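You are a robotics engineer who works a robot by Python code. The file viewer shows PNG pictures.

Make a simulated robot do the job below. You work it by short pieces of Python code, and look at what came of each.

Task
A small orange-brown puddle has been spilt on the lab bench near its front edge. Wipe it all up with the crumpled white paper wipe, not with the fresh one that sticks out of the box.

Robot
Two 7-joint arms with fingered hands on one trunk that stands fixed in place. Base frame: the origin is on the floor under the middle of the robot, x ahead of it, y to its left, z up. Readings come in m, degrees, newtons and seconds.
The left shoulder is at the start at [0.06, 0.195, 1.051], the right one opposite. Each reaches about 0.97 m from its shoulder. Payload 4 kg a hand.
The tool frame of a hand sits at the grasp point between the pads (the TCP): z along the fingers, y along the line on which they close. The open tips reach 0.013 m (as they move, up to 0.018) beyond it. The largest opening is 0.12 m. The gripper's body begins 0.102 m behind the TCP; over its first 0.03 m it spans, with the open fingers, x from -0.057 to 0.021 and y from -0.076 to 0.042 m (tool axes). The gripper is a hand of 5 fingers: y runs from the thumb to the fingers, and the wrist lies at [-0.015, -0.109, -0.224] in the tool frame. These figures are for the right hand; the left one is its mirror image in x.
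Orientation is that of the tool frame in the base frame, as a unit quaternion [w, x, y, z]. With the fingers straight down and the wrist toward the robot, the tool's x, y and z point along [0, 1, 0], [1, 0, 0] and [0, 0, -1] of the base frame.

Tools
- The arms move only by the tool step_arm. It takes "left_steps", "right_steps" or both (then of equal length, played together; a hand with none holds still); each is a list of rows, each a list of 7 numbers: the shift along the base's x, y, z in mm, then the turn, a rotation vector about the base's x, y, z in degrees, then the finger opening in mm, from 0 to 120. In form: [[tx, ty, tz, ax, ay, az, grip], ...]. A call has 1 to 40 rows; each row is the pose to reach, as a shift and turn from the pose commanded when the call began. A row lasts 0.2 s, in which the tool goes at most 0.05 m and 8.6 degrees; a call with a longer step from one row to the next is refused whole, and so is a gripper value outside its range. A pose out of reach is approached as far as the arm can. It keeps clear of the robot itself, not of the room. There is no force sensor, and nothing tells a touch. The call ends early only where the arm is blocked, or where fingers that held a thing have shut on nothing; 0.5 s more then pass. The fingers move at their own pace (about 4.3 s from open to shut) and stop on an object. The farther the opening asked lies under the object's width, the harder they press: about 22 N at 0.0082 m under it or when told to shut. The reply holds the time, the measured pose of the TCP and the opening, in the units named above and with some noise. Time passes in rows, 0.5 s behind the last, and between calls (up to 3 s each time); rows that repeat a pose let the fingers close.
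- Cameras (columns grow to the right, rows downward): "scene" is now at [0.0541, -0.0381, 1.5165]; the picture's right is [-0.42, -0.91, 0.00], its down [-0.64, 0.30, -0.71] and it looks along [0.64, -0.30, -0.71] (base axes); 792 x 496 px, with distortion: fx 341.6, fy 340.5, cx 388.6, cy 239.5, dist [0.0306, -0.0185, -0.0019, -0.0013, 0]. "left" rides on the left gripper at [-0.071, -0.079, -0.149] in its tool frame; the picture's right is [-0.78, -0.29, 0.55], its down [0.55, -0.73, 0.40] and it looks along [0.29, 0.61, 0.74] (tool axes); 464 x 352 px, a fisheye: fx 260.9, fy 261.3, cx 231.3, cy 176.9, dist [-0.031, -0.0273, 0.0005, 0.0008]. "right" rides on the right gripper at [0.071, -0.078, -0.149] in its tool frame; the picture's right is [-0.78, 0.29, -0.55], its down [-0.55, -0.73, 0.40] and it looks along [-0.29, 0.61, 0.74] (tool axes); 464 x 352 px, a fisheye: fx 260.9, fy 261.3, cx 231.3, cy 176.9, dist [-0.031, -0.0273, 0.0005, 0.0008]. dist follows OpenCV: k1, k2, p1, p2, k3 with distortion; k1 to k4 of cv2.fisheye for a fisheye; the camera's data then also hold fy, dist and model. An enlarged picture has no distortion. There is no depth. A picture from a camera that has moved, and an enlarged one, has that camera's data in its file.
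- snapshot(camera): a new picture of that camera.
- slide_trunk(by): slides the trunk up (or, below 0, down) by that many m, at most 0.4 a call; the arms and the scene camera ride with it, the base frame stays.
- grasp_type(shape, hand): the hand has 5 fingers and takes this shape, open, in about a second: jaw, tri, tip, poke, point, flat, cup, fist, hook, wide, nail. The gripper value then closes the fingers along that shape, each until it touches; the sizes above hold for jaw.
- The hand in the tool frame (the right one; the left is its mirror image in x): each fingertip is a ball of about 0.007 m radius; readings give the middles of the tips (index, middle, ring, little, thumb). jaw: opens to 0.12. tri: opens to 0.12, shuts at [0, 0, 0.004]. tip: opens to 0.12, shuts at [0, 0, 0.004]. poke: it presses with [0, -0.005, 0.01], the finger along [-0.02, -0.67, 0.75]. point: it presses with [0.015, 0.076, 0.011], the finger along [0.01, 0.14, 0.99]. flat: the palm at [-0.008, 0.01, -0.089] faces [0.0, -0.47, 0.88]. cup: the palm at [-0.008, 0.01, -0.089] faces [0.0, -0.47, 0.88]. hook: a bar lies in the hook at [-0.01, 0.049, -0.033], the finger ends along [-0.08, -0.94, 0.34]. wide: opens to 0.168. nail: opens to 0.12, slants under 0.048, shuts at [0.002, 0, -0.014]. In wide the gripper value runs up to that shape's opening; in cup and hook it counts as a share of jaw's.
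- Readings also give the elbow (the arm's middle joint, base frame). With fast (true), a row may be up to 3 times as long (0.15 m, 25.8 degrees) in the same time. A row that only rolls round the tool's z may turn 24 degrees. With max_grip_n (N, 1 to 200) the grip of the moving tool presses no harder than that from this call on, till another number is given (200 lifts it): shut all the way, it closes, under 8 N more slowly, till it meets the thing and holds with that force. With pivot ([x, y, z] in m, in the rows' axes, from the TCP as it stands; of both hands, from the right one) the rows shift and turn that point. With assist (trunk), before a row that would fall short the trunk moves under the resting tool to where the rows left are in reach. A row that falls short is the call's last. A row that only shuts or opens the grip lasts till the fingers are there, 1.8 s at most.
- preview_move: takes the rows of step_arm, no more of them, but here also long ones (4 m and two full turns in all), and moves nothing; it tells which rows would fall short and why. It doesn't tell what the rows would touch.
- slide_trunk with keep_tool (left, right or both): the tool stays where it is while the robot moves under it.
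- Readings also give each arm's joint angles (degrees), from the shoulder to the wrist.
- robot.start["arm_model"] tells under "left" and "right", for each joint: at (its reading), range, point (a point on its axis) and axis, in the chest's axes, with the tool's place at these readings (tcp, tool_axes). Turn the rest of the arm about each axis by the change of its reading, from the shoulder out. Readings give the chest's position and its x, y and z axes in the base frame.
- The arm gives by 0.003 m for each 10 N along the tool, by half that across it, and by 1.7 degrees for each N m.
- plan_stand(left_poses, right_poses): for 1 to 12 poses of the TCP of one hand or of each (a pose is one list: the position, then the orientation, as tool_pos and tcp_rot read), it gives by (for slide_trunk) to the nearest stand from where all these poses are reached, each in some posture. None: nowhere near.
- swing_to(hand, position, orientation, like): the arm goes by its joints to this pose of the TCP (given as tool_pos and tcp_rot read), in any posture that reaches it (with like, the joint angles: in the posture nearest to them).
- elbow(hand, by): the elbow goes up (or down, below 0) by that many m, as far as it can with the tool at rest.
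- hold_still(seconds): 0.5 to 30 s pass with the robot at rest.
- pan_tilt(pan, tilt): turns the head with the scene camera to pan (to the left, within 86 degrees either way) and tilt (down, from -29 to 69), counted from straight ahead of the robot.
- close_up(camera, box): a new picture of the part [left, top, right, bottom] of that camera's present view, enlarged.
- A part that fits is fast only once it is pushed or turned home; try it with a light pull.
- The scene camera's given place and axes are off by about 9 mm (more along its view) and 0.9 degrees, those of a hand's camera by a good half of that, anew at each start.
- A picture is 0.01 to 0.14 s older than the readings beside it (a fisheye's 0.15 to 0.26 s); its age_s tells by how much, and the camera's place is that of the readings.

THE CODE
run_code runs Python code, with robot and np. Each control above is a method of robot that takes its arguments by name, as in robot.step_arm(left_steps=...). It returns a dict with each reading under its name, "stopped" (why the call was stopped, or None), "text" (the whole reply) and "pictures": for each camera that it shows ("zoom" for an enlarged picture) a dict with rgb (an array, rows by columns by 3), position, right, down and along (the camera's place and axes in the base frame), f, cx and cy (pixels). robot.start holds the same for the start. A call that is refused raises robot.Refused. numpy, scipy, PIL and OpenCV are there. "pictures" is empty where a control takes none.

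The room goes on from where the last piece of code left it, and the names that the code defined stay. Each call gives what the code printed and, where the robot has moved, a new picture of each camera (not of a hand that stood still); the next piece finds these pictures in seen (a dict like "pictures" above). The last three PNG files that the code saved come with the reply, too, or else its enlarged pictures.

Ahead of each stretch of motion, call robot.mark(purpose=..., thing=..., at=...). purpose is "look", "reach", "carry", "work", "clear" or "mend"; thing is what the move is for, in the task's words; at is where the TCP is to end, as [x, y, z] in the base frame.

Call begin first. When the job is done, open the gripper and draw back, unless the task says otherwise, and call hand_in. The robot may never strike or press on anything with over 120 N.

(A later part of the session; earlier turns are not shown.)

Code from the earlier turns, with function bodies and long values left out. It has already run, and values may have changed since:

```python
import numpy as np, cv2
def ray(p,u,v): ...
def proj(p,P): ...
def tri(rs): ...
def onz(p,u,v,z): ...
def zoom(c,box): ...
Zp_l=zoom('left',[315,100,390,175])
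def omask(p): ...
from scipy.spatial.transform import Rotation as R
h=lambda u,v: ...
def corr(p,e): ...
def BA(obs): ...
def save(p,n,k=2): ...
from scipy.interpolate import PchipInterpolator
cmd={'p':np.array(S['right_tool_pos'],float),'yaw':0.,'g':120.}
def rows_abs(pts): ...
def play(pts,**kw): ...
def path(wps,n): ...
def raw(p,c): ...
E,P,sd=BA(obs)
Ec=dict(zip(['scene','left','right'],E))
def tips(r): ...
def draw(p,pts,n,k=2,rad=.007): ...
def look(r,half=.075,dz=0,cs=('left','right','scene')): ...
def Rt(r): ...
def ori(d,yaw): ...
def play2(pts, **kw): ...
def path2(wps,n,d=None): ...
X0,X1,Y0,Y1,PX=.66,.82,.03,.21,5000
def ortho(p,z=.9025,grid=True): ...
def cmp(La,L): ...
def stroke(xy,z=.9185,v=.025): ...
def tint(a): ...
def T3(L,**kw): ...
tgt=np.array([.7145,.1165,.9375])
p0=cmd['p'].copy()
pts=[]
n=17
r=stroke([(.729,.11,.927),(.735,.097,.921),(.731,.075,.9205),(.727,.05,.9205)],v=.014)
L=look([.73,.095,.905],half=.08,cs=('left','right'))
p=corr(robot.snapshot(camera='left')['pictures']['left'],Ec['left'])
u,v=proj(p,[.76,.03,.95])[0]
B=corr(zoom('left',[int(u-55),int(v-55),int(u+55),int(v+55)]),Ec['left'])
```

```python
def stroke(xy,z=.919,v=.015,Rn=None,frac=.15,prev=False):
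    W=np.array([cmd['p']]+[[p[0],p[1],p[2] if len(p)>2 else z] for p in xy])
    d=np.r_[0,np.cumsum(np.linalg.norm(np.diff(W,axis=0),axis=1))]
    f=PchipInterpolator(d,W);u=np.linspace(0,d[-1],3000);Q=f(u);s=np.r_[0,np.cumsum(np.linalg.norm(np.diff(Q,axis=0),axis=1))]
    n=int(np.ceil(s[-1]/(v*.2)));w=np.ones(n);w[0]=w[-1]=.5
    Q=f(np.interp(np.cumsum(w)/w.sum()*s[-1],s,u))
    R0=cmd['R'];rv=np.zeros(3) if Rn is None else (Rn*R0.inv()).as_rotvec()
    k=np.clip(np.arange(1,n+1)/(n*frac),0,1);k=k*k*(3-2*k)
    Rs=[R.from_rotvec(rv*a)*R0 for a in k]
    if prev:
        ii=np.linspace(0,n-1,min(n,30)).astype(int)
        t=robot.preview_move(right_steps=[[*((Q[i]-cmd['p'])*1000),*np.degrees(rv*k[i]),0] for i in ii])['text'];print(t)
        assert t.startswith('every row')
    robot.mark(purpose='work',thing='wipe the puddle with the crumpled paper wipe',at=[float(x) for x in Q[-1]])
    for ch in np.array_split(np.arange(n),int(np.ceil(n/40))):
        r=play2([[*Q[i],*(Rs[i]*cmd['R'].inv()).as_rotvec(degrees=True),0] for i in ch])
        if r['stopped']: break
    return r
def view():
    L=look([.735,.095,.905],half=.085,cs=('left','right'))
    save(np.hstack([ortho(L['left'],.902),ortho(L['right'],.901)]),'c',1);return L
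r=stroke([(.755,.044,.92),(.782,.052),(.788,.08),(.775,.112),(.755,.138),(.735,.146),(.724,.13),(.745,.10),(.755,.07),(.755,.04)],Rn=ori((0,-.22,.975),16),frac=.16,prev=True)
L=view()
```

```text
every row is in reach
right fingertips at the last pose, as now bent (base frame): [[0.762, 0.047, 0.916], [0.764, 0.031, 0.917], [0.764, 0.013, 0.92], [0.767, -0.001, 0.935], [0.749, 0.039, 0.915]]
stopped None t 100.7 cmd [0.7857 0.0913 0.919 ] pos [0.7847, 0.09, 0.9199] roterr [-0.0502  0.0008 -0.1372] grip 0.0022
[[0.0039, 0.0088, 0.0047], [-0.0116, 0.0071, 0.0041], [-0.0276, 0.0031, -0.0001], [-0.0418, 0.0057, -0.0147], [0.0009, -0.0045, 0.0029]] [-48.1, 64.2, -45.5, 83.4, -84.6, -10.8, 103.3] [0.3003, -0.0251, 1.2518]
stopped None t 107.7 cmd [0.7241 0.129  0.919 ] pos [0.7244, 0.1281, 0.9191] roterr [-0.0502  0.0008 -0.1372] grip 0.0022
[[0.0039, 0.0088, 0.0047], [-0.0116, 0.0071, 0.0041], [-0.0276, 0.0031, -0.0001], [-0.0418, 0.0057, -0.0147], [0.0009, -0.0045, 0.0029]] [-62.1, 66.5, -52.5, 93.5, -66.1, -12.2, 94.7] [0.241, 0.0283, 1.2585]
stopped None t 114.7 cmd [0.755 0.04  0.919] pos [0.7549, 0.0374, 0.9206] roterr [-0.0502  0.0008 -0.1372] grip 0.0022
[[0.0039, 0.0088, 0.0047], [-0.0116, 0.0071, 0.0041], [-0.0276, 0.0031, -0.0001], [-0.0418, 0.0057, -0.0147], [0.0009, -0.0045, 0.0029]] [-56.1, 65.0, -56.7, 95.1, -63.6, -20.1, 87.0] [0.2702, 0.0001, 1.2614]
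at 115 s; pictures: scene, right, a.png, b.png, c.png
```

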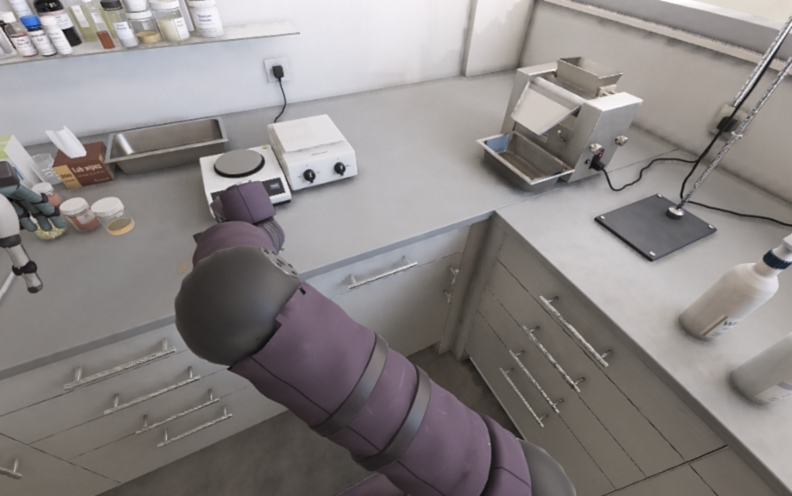

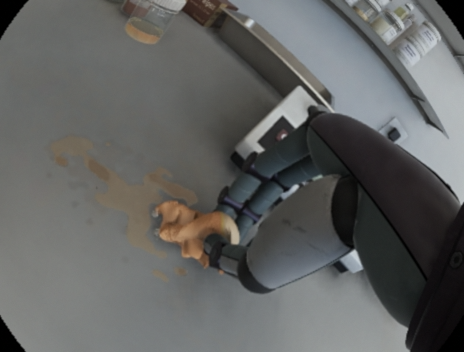

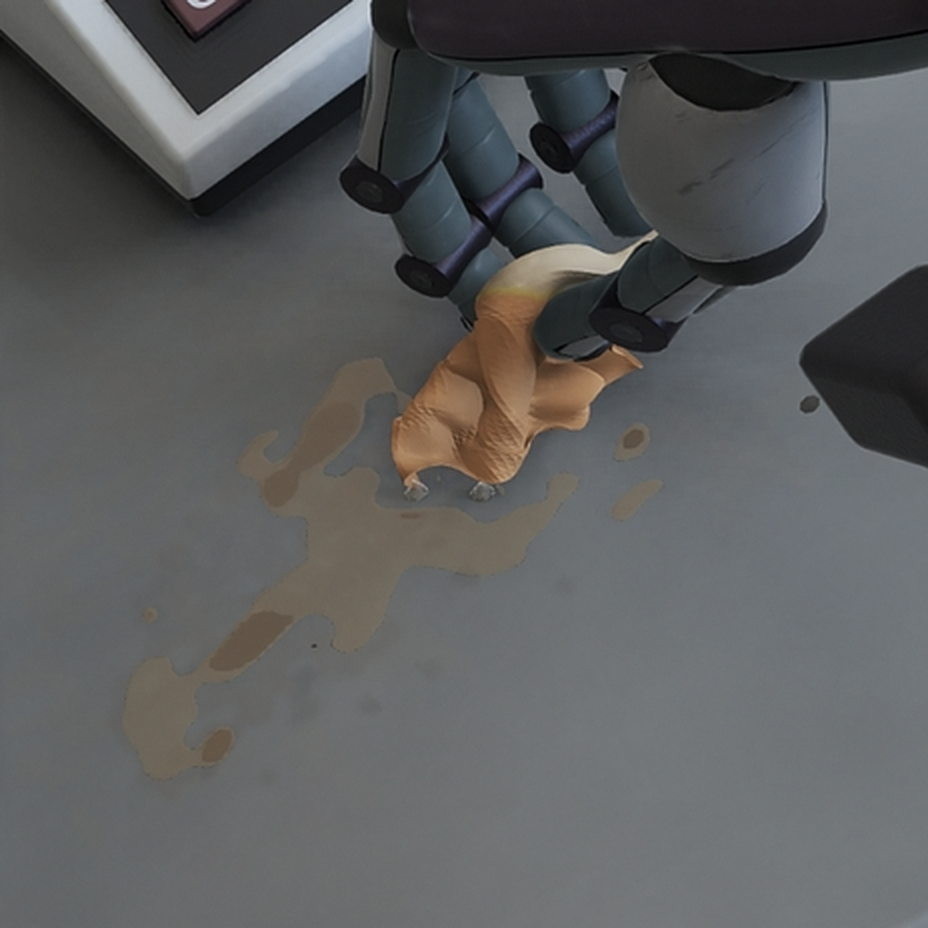

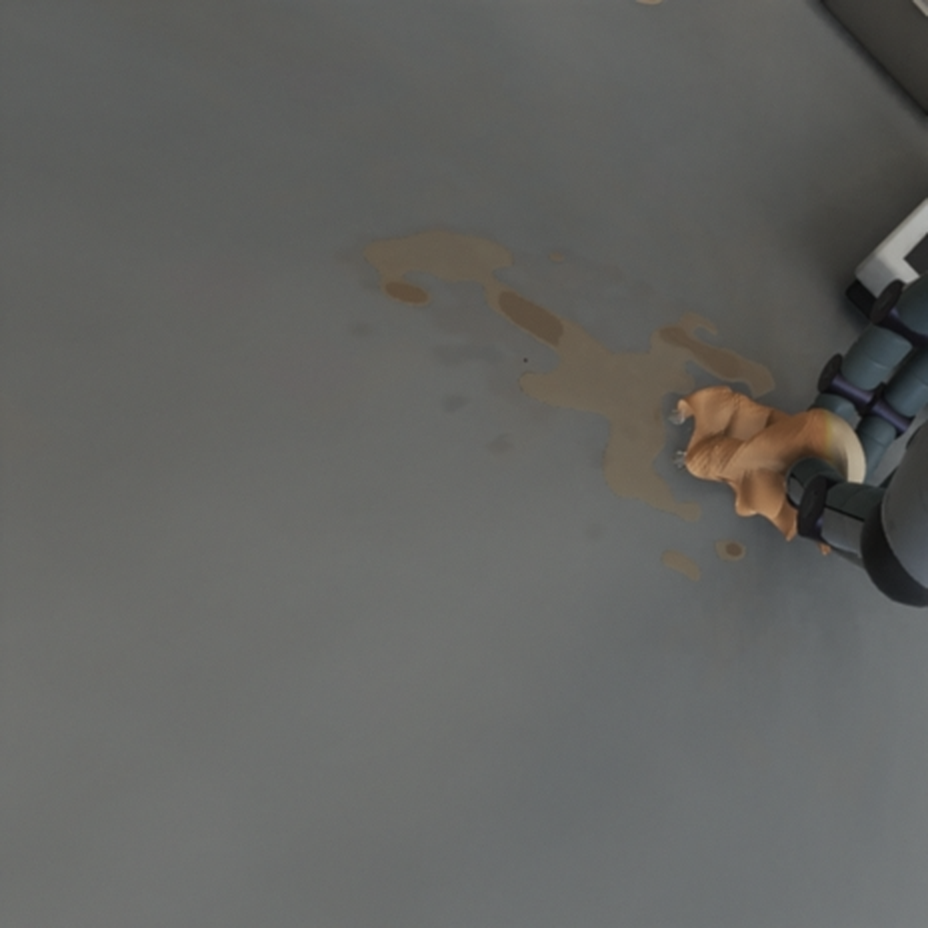

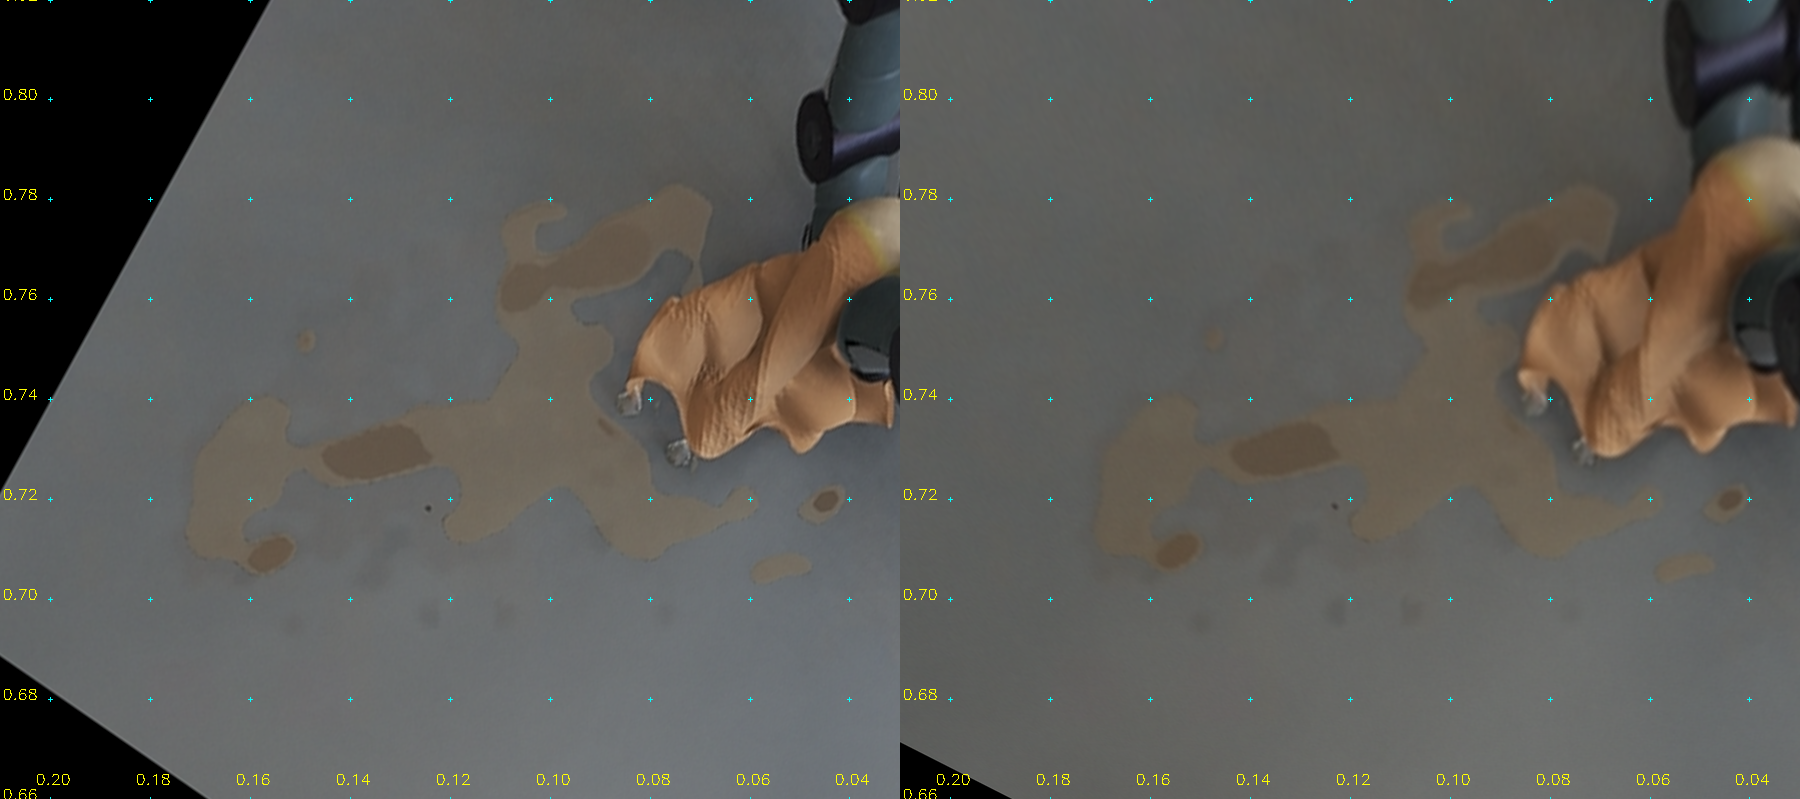

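```python
hist=[L]
r=stroke([(.735,.032),(.725,.05),(.728,.10),(.725,.145),(.735,.153),(.745,.14),(.745,.105),(.762,.095),(.783,.088),(.786,.06),(.772,.05),(.752,.065),(.742,.055),(.742,.025)],z=.9175,prev=True)
L=view();hist.append(L)
```

```text
every row is in reach
right fingertips at the last pose, as now bent (base frame): [[0.749, 0.032, 0.915], [0.751, 0.016, 0.916], [0.751, -0.002, 0.919], [0.754, -0.016, 0.934], [0.736, 0.024, 0.914]]
stopped None t 121.4 cmd [0.728  0.098  0.9175] pos [0.727, 0.097, 0.9175] roterr [-0.0502  0.0008 -0.1372] grip 0.0022
[[0.0039, 0.0088, 0.0047], [-0.0116, 0.0071, 0.0041], [-0.0276, 0.0031, -0.0001], [-0.0418, 0.0057, -0.0147], [0.0009, -0.0045, 0.0029]] [-61.8, 66.2, -54.7, 96.1, -61.0, -15.3, 88.8] [0.2424, 0.0248, 1.2634]
stopped None t 128.0 cmd [0.745  0.1245 0.9175] pos [0.7431, 0.1243, 0.9188] roterr [-0.0502  0.0008 -0.1372] grip 0.0022
[[0.0039, 0.0088, 0.0047], [-0.0116, 0.0071, 0.0041], [-0.0276, 0.0031, -0.0001], [-0.0418, 0.0057, -0.0147], [0.0009, -0.0045, 0.0029]] [-56.2, 64.0, -46.5, 89.5, -71.5, -8.2, 94.8] [0.2649, 0.0004, 1.2642]
stopped None t 134.4 cmd [0.786  0.0601 0.9175] pos [0.7868, 0.059, 0.9184] roterr [-0.0502  0.0008 -0.1372] grip 0.0022
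[[0.0039, 0.0088, 0.0047], [-0.0116, 0.0071, 0.0041], [-0.0276, 0.0031, -0.0001], [-0.0418, 0.0057, -0.0147], [0.0009, -0.0045, 0.0029]] [-47.4, 62.9, -46.0, 85.8, -76.5, -12.1, 93.8] [0.3007, -0.0338, 1.2559]
stopped None t 140.8 cmd [0.742  0.025  0.9175] pos [0.7419, 0.0251, 0.9193] roterr [-0.0502  0.0008 -0.1372] grip 0.0022
[[0.0039, 0.0088, 0.0047], [-0.0116, 0.0071, 0.0041], [-0.0276, 0.0031, -0.0001], [-0.0418, 0.0057, -0.0147], [0.0009, -0.0045, 0.0029]] [-56.5, 62.3, -55.2, 98.8, -58.3, -19.4, 79.5] [0.2667, -0.0077, 1.2746]
at 141 s; pictures: scene, right, a.png, b.png, c.png
```

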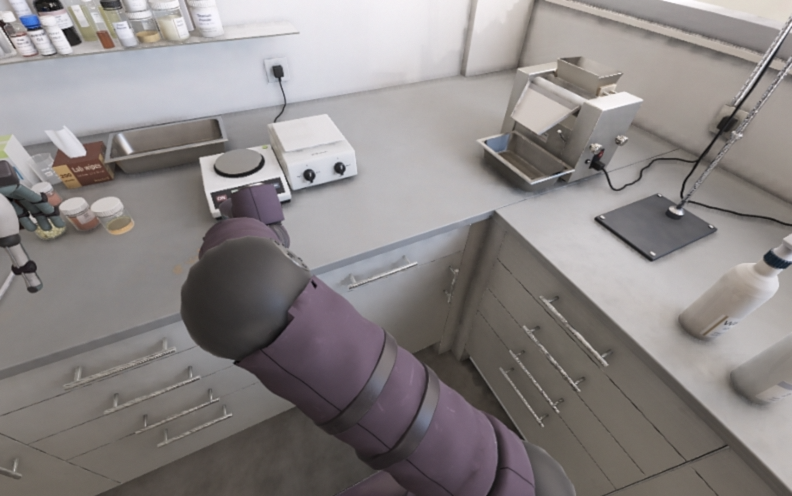

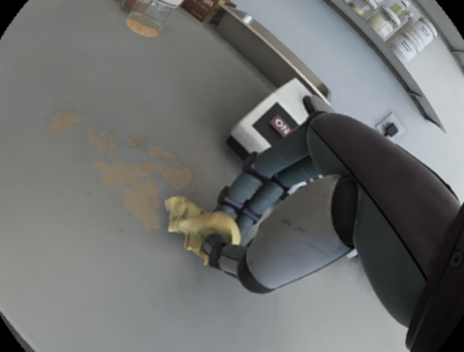

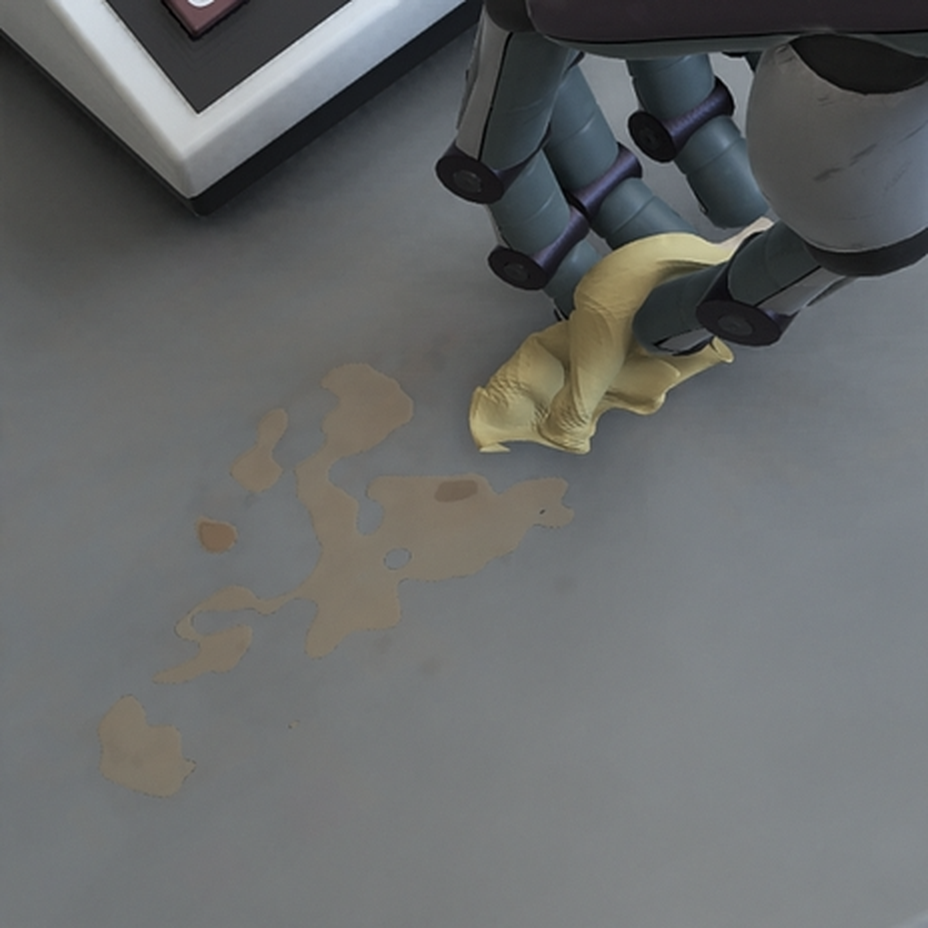

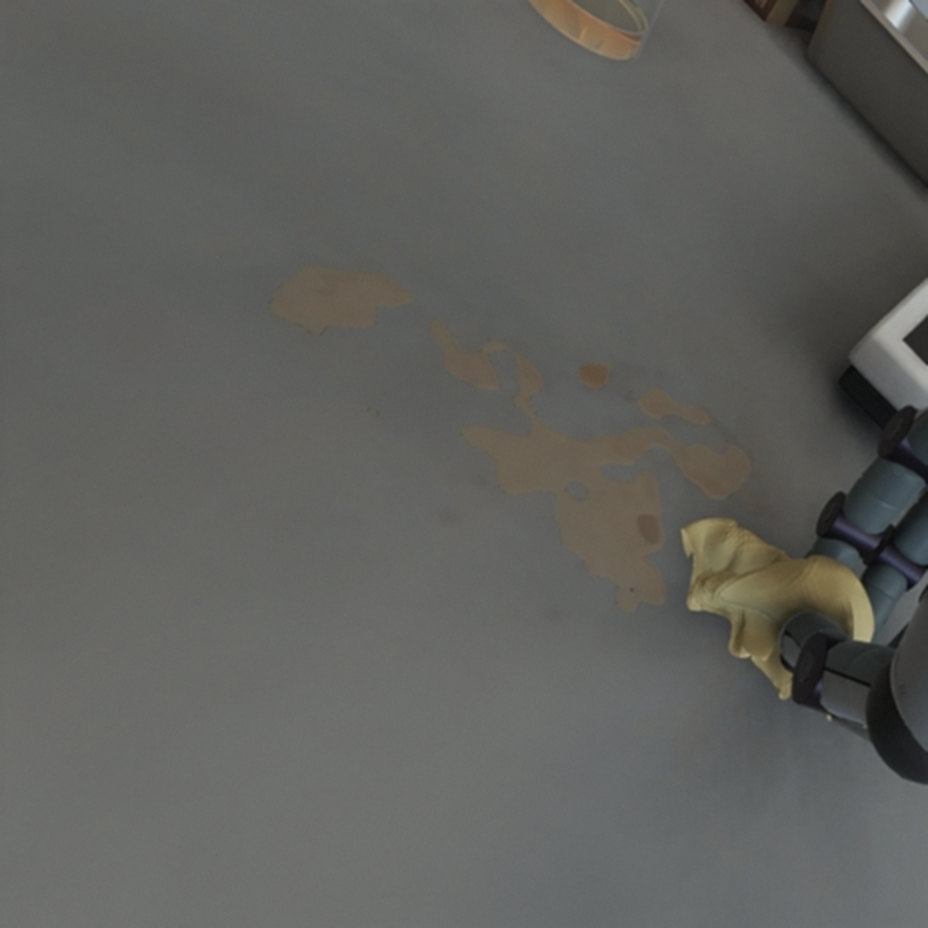

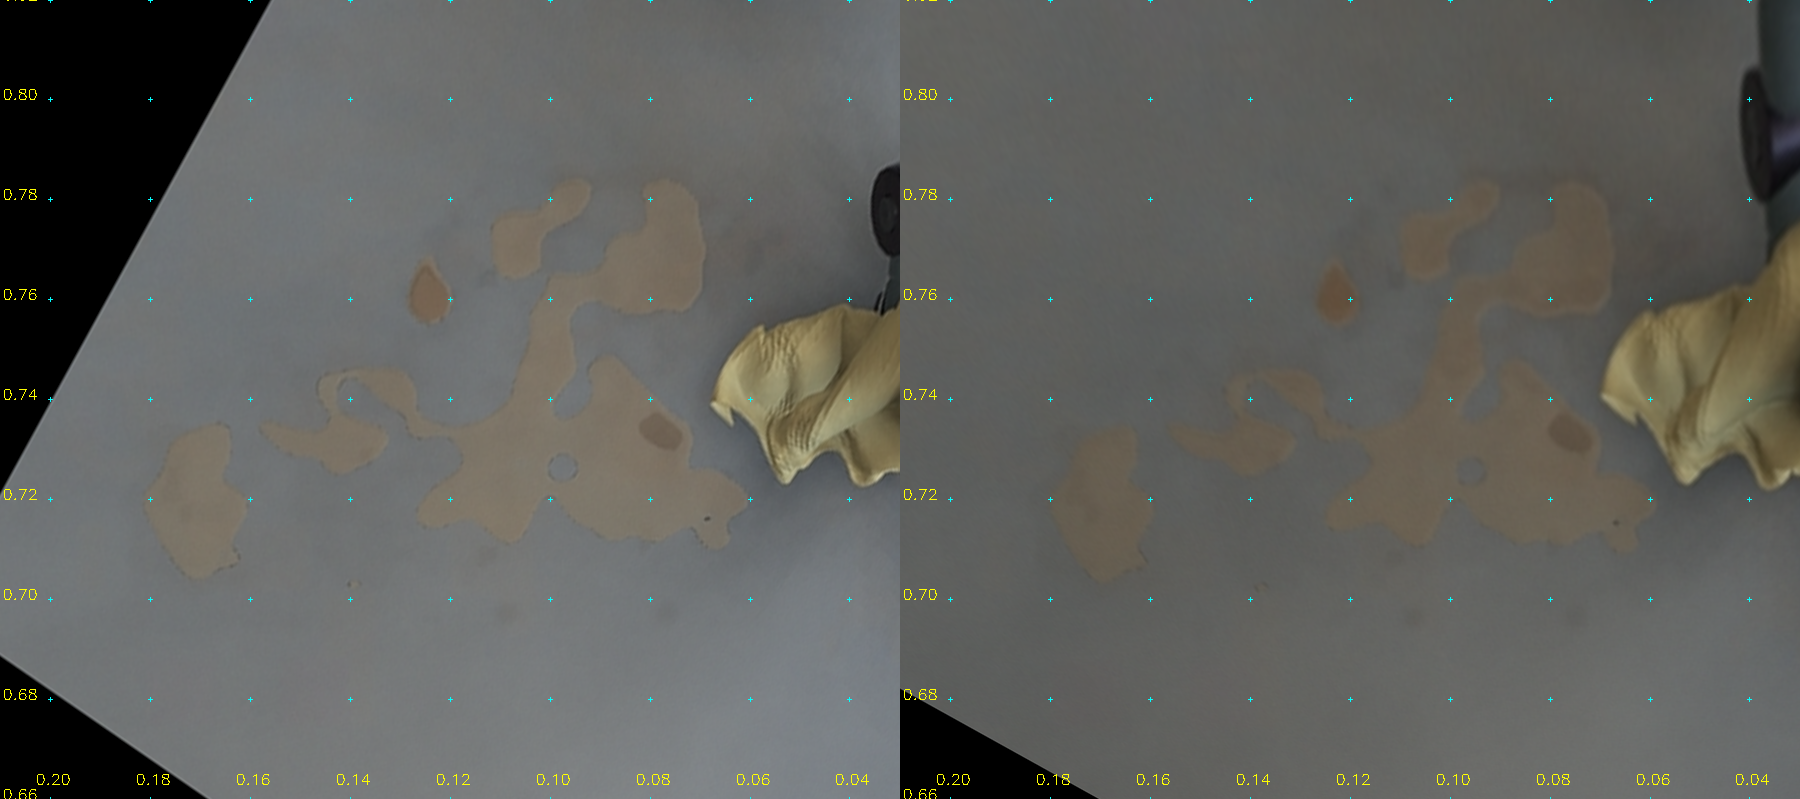

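```python
def amount(p,z=.902,ymin=.03):
    a=cv2.GaussianBlur(ortho(p,z,False).astype(np.float32),(0,0),2);rb=2.2*np.log((a[...,0]+1)/(a[...,2]+1))
    val=a.sum(2)>150;b=np.median(rb[val]);d=rb-b;m=(d>.2)&val;m[:,int((Y1-ymin)*PX):]=False
    return m.sum()/25,d[m].sum()/25,np.percentile(d[m],[25,50,75]) if m.any() else None
print(amount(corr(Zp_l,Ec['left'])))
for Lh in hist: print(amount(Lh['left'],ymin=.087),amount(Lh['right'],.901,ymin=.087))
A=corr(zoom('right',[150,185,260,285]),Ec['right']);draw(A,tips(r),'a')
p=corr(robot.snapshot(camera='left')['pictures']['left'],Ec['left']);u,v=proj(p,np.array(r['right_tool_pos']))[0]
B=corr(zoom('left',[int(u-30),int(v-30),int(u+30),int(v+30)]),Ec['left']);draw(B,tips(r),'b')
```

```text
(np.float64(2452.76), np.float32(3562.643), array([1.4897, 1.5863, 1.6148]))
(np.float64(2429.48), np.float32(1178.5688), array([0.4365, 0.4655, 0.5201])) (np.float64(2406.12), np.float32(1167.0635), array([0.4361, 0.472 , 0.521 ]))
(np.float64(2213.44), np.float32(971.11084), array([0.4043, 0.4516, 0.482 ])) (np.float64(2180.24), np.float32(967.39136), array([0.3972, 0.4611, 0.4921]))
at 141 s; pictures: a.png, b.png
```

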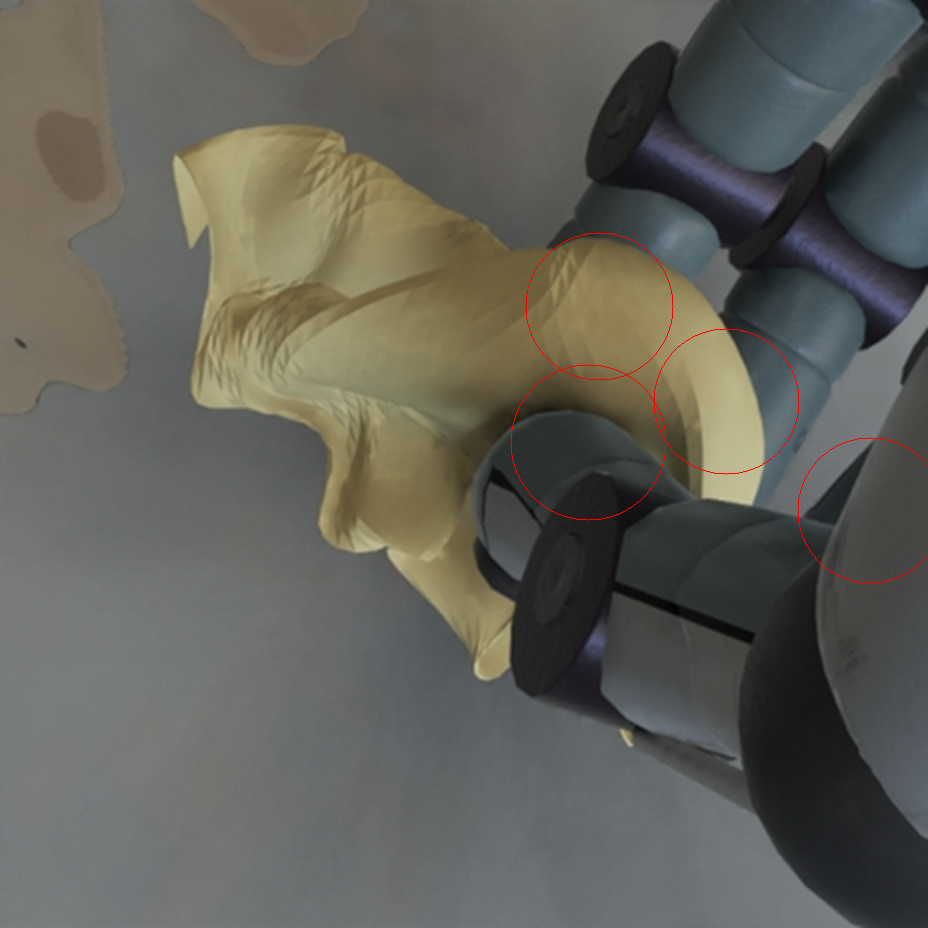

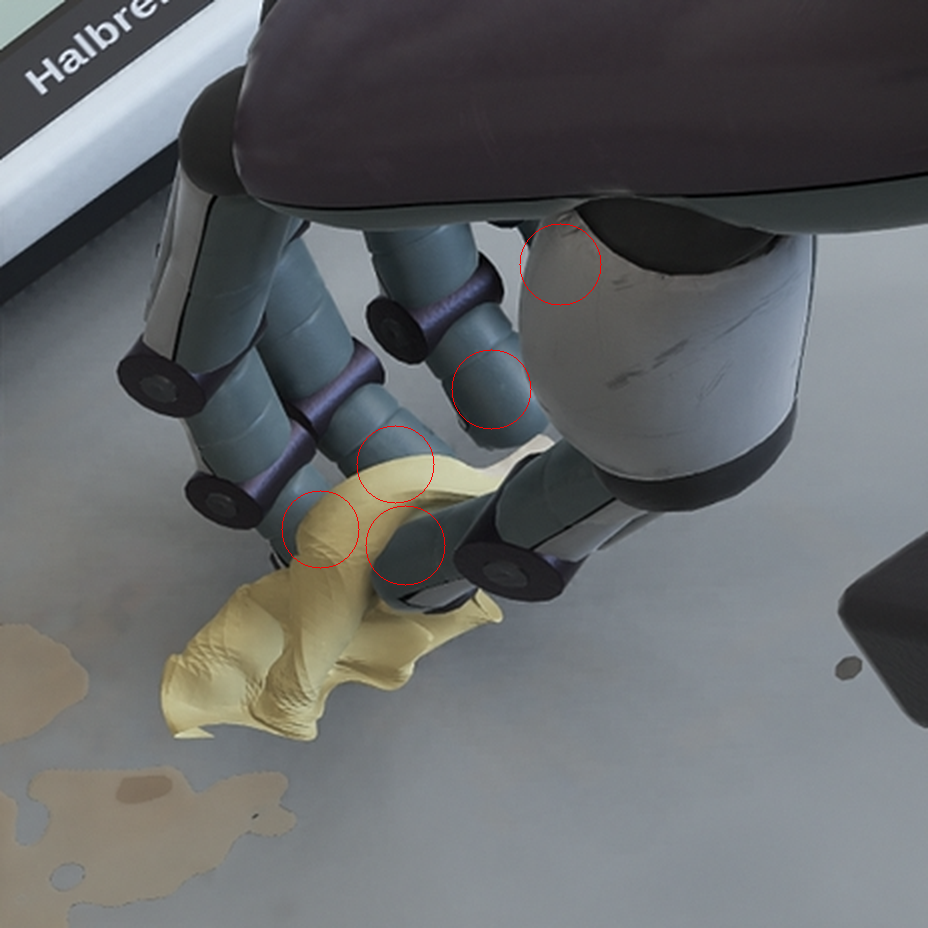

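```python
r=stroke([(.733,.05),(.733,.12),(.729,.17),(.733,.192),(.752,.18),(.765,.14),(.785,.105),(.788,.07),(.775,.025)],z=.917,v=.014,Rn=ori((-.08,-.22,.97),16),frac=.1,prev=True)
L=view();hist.append(L);print(amount(L['left'],ymin=.075))
```

```text
every row is in reach
right fingertips at the last pose, as now bent (base frame): [[0.782, 0.032, 0.915], [0.784, 0.016, 0.914], [0.784, -0.002, 0.916], [0.787, -0.017, 0.93], [0.769, 0.024, 0.913]]
stopped None t 147.5 cmd [0.733  0.1119 0.917 ] pos [0.7319, 0.1093, 0.9174] roterr [-0.2565  0.0179 -0.2249] grip 0.0022
[[0.0039, 0.0088, 0.0047], [-0.0116, 0.0071, 0.0041], [-0.0276, 0.0031, -0.0001], [-0.0418, 0.0057, -0.0147], [0.0009, -0.0045, 0.0029]] [-57.5, 63.3, -48.7, 93.8, -61.0, -14.1, 87.6] [0.2615, 0.0014, 1.2665]
stopped None t 154.3 cmd [0.7413 0.1883 0.917 ] pos [0.7408, 0.1862, 0.9191] roterr [-0.0972  0.0403 -0.2079] grip 0.0022
[[0.0039, 0.0088, 0.0047], [-0.0116, 0.0071, 0.0041], [-0.0276, 0.0031, -0.0001], [-0.0418, 0.0057, -0.0147], [0.0009, -0.0045, 0.0029]] [-48.5, 61.8, -28.9, 82.9, -74.0, 2.8, 92.9] [0.2922, -0.0241, 1.2615]
stopped None t 161.0 cmd [0.7832 0.111  0.917 ] pos [0.7824, 0.1103, 0.9165] roterr [-0.0972  0.0403 -0.2079] grip 0.0022
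[[0.0039, 0.0088, 0.0047], [-0.0116, 0.0071, 0.0041], [-0.0276, 0.0031, -0.0001], [-0.0418, 0.0057, -0.0147], [0.0009, -0.0045, 0.0029]] [-36.2, 58.1, -21.9, 81.6, -79.3, 2.2, 87.0] [0.3253, -0.082, 1.2591]
stopped None t 167.8 cmd [0.775 0.025 0.917] pos [0.775, 0.023, 0.9182] roterr [-0.0972  0.0403 -0.2079] grip 0.0022
[[0.0039, 0.0088, 0.0047], [-0.0116, 0.0071, 0.0041], [-0.0276, 0.0031, -0.0001], [-0.0418, 0.0057, -0.0147], [0.0009, -0.0045, 0.0029]] [-41.1, 55.2, -36.9, 90.9, -65.2, -10.9, 75.9] [0.3083, -0.0821, 1.2789]
(np.float64(1876.8), np.float32(776.8759), array([0.3764, 0.4345, 0.463 ]))
at 168 s; pictures: scene, right, a.png, b.png, c.png
```

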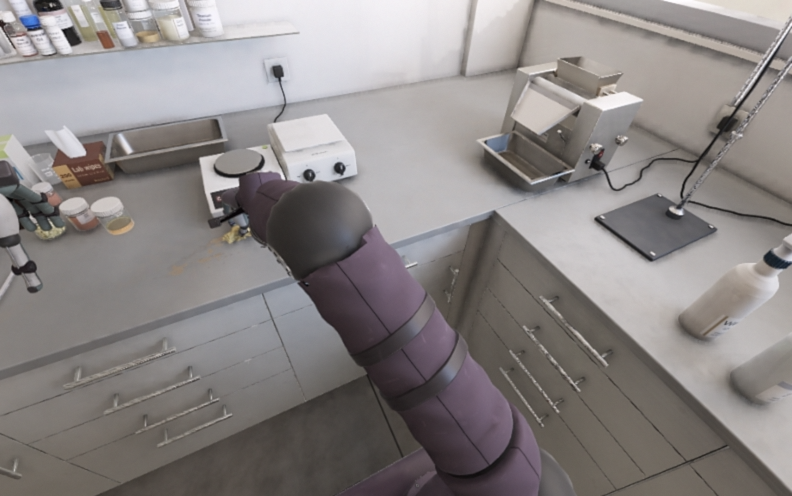

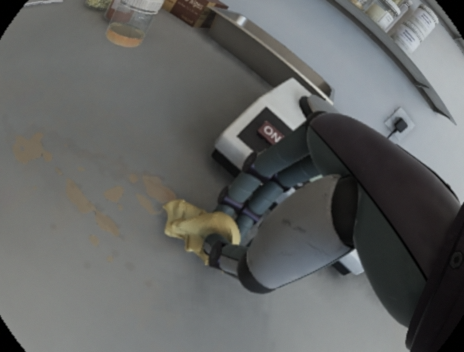

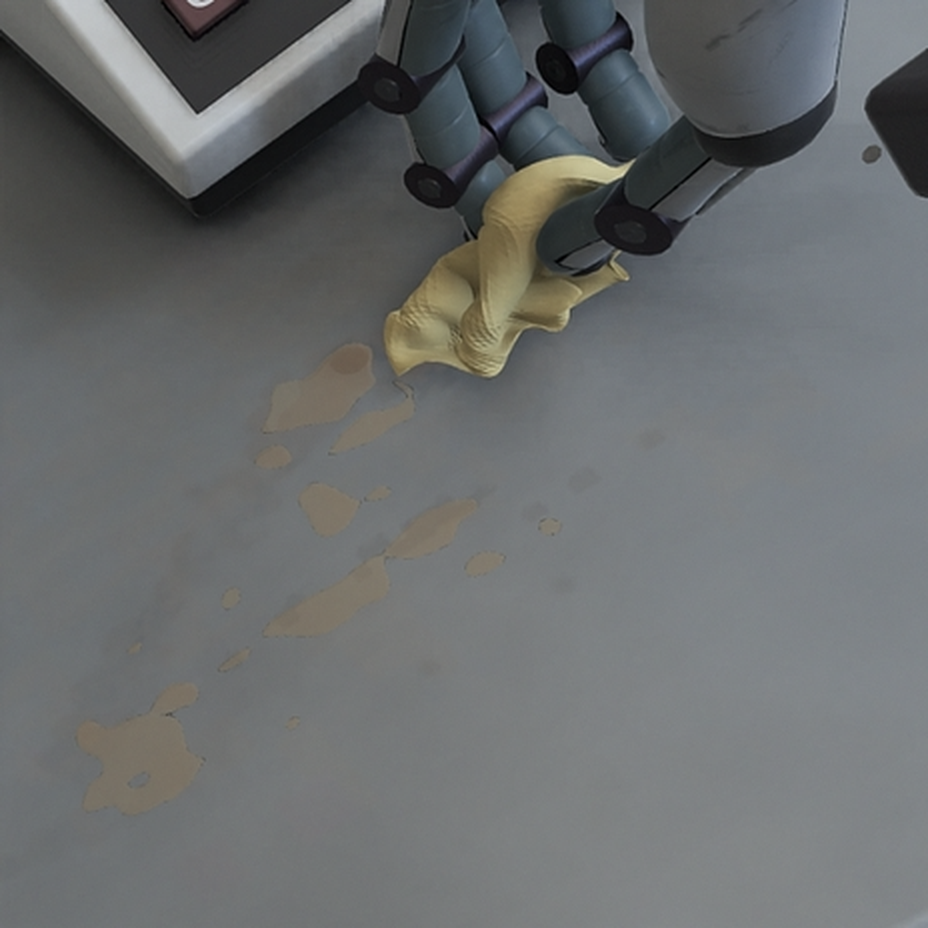

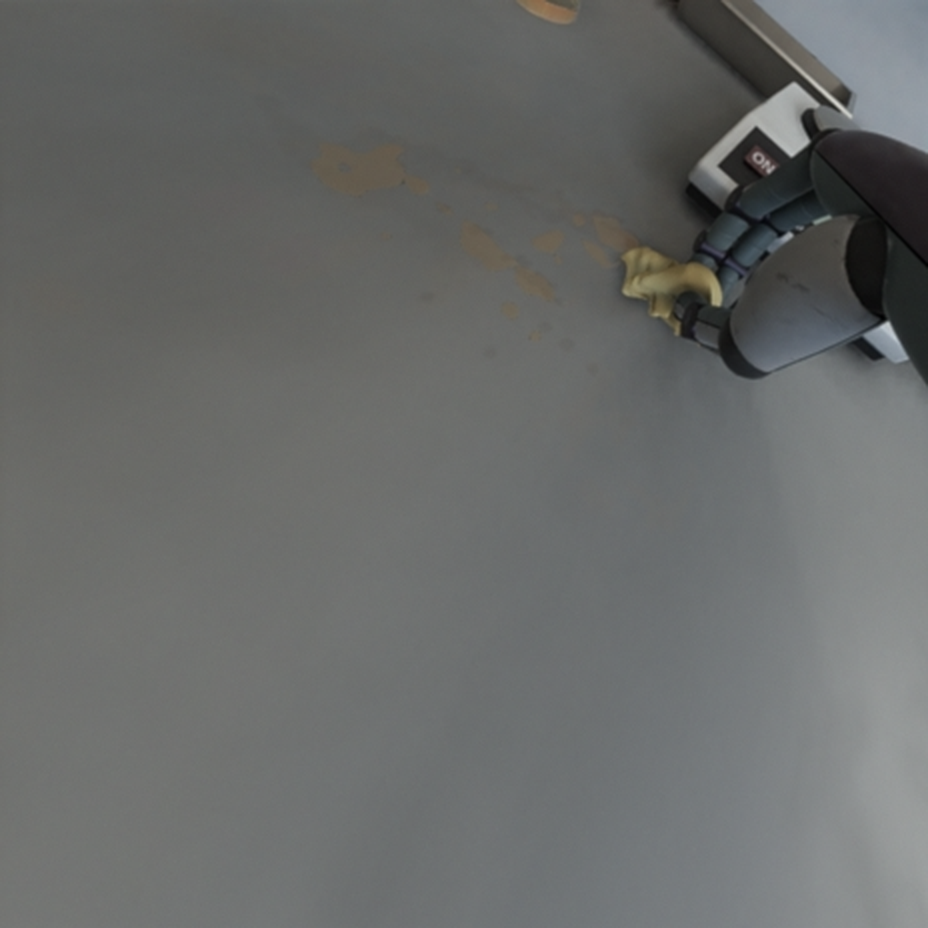

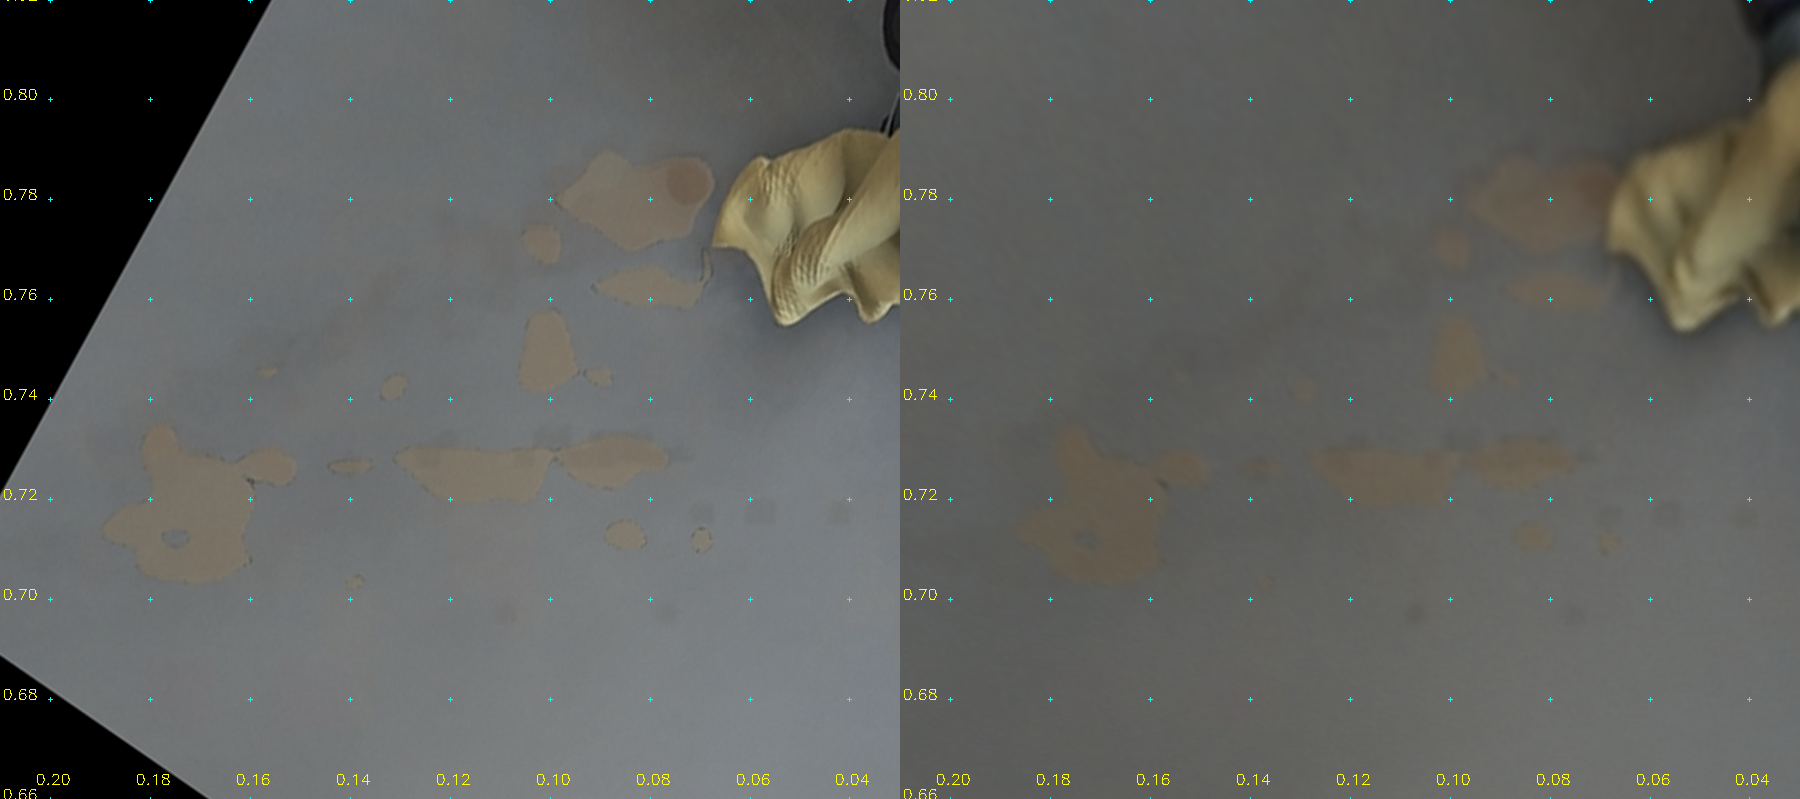

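```python
def scrub(way,rad=.006,pitch=.02):
    W=np.array([cmd['p'][:2]]+[list(w) for w in way]);d=np.r_[0,np.cumsum(np.linalg.norm(np.diff(W,axis=0),axis=1))]
    u=np.linspace(0,d[-1],int(d[-1]/pitch*12))[1:];Q=PchipInterpolator(d,W)(u);a=2*np.pi*u/pitch
    k=np.clip(np.minimum(u,d[-1]-u)/.02,0,1)[:,None]
    Q=Q+rad*k*np.stack([np.cos(a),np.sin(a)],1);Q[:,0]=np.minimum(Q[:,0],.791)
    return [tuple(q) for q in Q]
xy=scrub([(.784,.06),(.784,.085),(.762,.095),(.742,.12),(.735,.15),(.727,.175),(.724,.155)],rad=.006,pitch=.028)+[(.735,.135),(.739,.11),(.739,.07),(.732,.045),(.74,.02)]
r=stroke(xy,z=.9165,v=.016,Rn=ori((-.03,-.22,.97),16),frac=.1,prev=True)
L=view();hist.append(L);print(amount(L['left'],ymin=.075))
```

```text
every row is in reach
right fingertips at the last pose, as now bent (base frame): [[0.747, 0.027, 0.914], [0.749, 0.011, 0.914], [0.749, -0.007, 0.917], [0.752, -0.021, 0.931], [0.734, 0.019, 0.913]]
stopped None t 174.9 cmd [0.7707 0.086  0.9165] pos [0.7689, 0.0843, 0.9163] roterr [0.3736 0.1214 0.0738] grip 0.0022
[[0.0039, 0.0088, 0.0047], [-0.0116, 0.0071, 0.0041], [-0.0276, 0.0031, -0.0001], [-0.0418, 0.0057, -0.0147], [0.0009, -0.0045, 0.0029]] [-46.6, 60.0, -38.0, 87.2, -67.7, -6.4, 83.3] [0.2946, -0.04, 1.2657]
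stopped None t 182.2 cmd [0.7384 0.1523 0.9165] pos [0.7375, 0.1512, 0.9173] roterr [0.2142 0.099  0.0563] grip 0.0022
[[0.0039, 0.0088, 0.0047], [-0.0116, 0.0071, 0.0041], [-0.0276, 0.0031, -0.0001], [-0.0418, 0.0057, -0.0147], [0.0009, -0.0045, 0.0029]] [-53.6, 62.3, -37.5, 87.2, -61.2, -1.8, 82.8] [0.274, -0.008, 1.2656]
stopped None t 189.4 cmd [0.7379 0.1217 0.9165] pos [0.7379, 0.1215, 0.9172] roterr [0.2827 0.19   0.0675] grip 0.0022
[[0.0039, 0.0088, 0.0047], [-0.0116, 0.0071, 0.0041], [-0.0276, 0.0031, -0.0001], [-0.0418, 0.0057, -0.0147], [0.0009, -0.0045, 0.0029]] [-55.4, 62.2, -43.2, 91.0, -60.3, -7.4, 83.2] [0.2633, -0.0063, 1.2718]
stopped None t 196.4 cmd [0.74   0.02   0.9165] pos [0.739, 0.0205, 0.9159] roterr [ 0.2032  0.2524 -0.0073] grip 0.0022
[[0.0039, 0.0088, 0.0047], [-0.0116, 0.0071, 0.0041], [-0.0276, 0.0031, -0.0001], [-0.0418, 0.0057, -0.0147], [0.0009, -0.0045, 0.0029]] [-54.0, 59.6, -52.0, 99.3, -57.0, -19.1, 76.2] [0.2694, -0.0263, 1.2839]
(np.float64(1193.84), np.float32(505.47388), array([0.3746, 0.4491, 0.4822]))
at 196 s; pictures: scene, right, a.png, b.png, c.png
```

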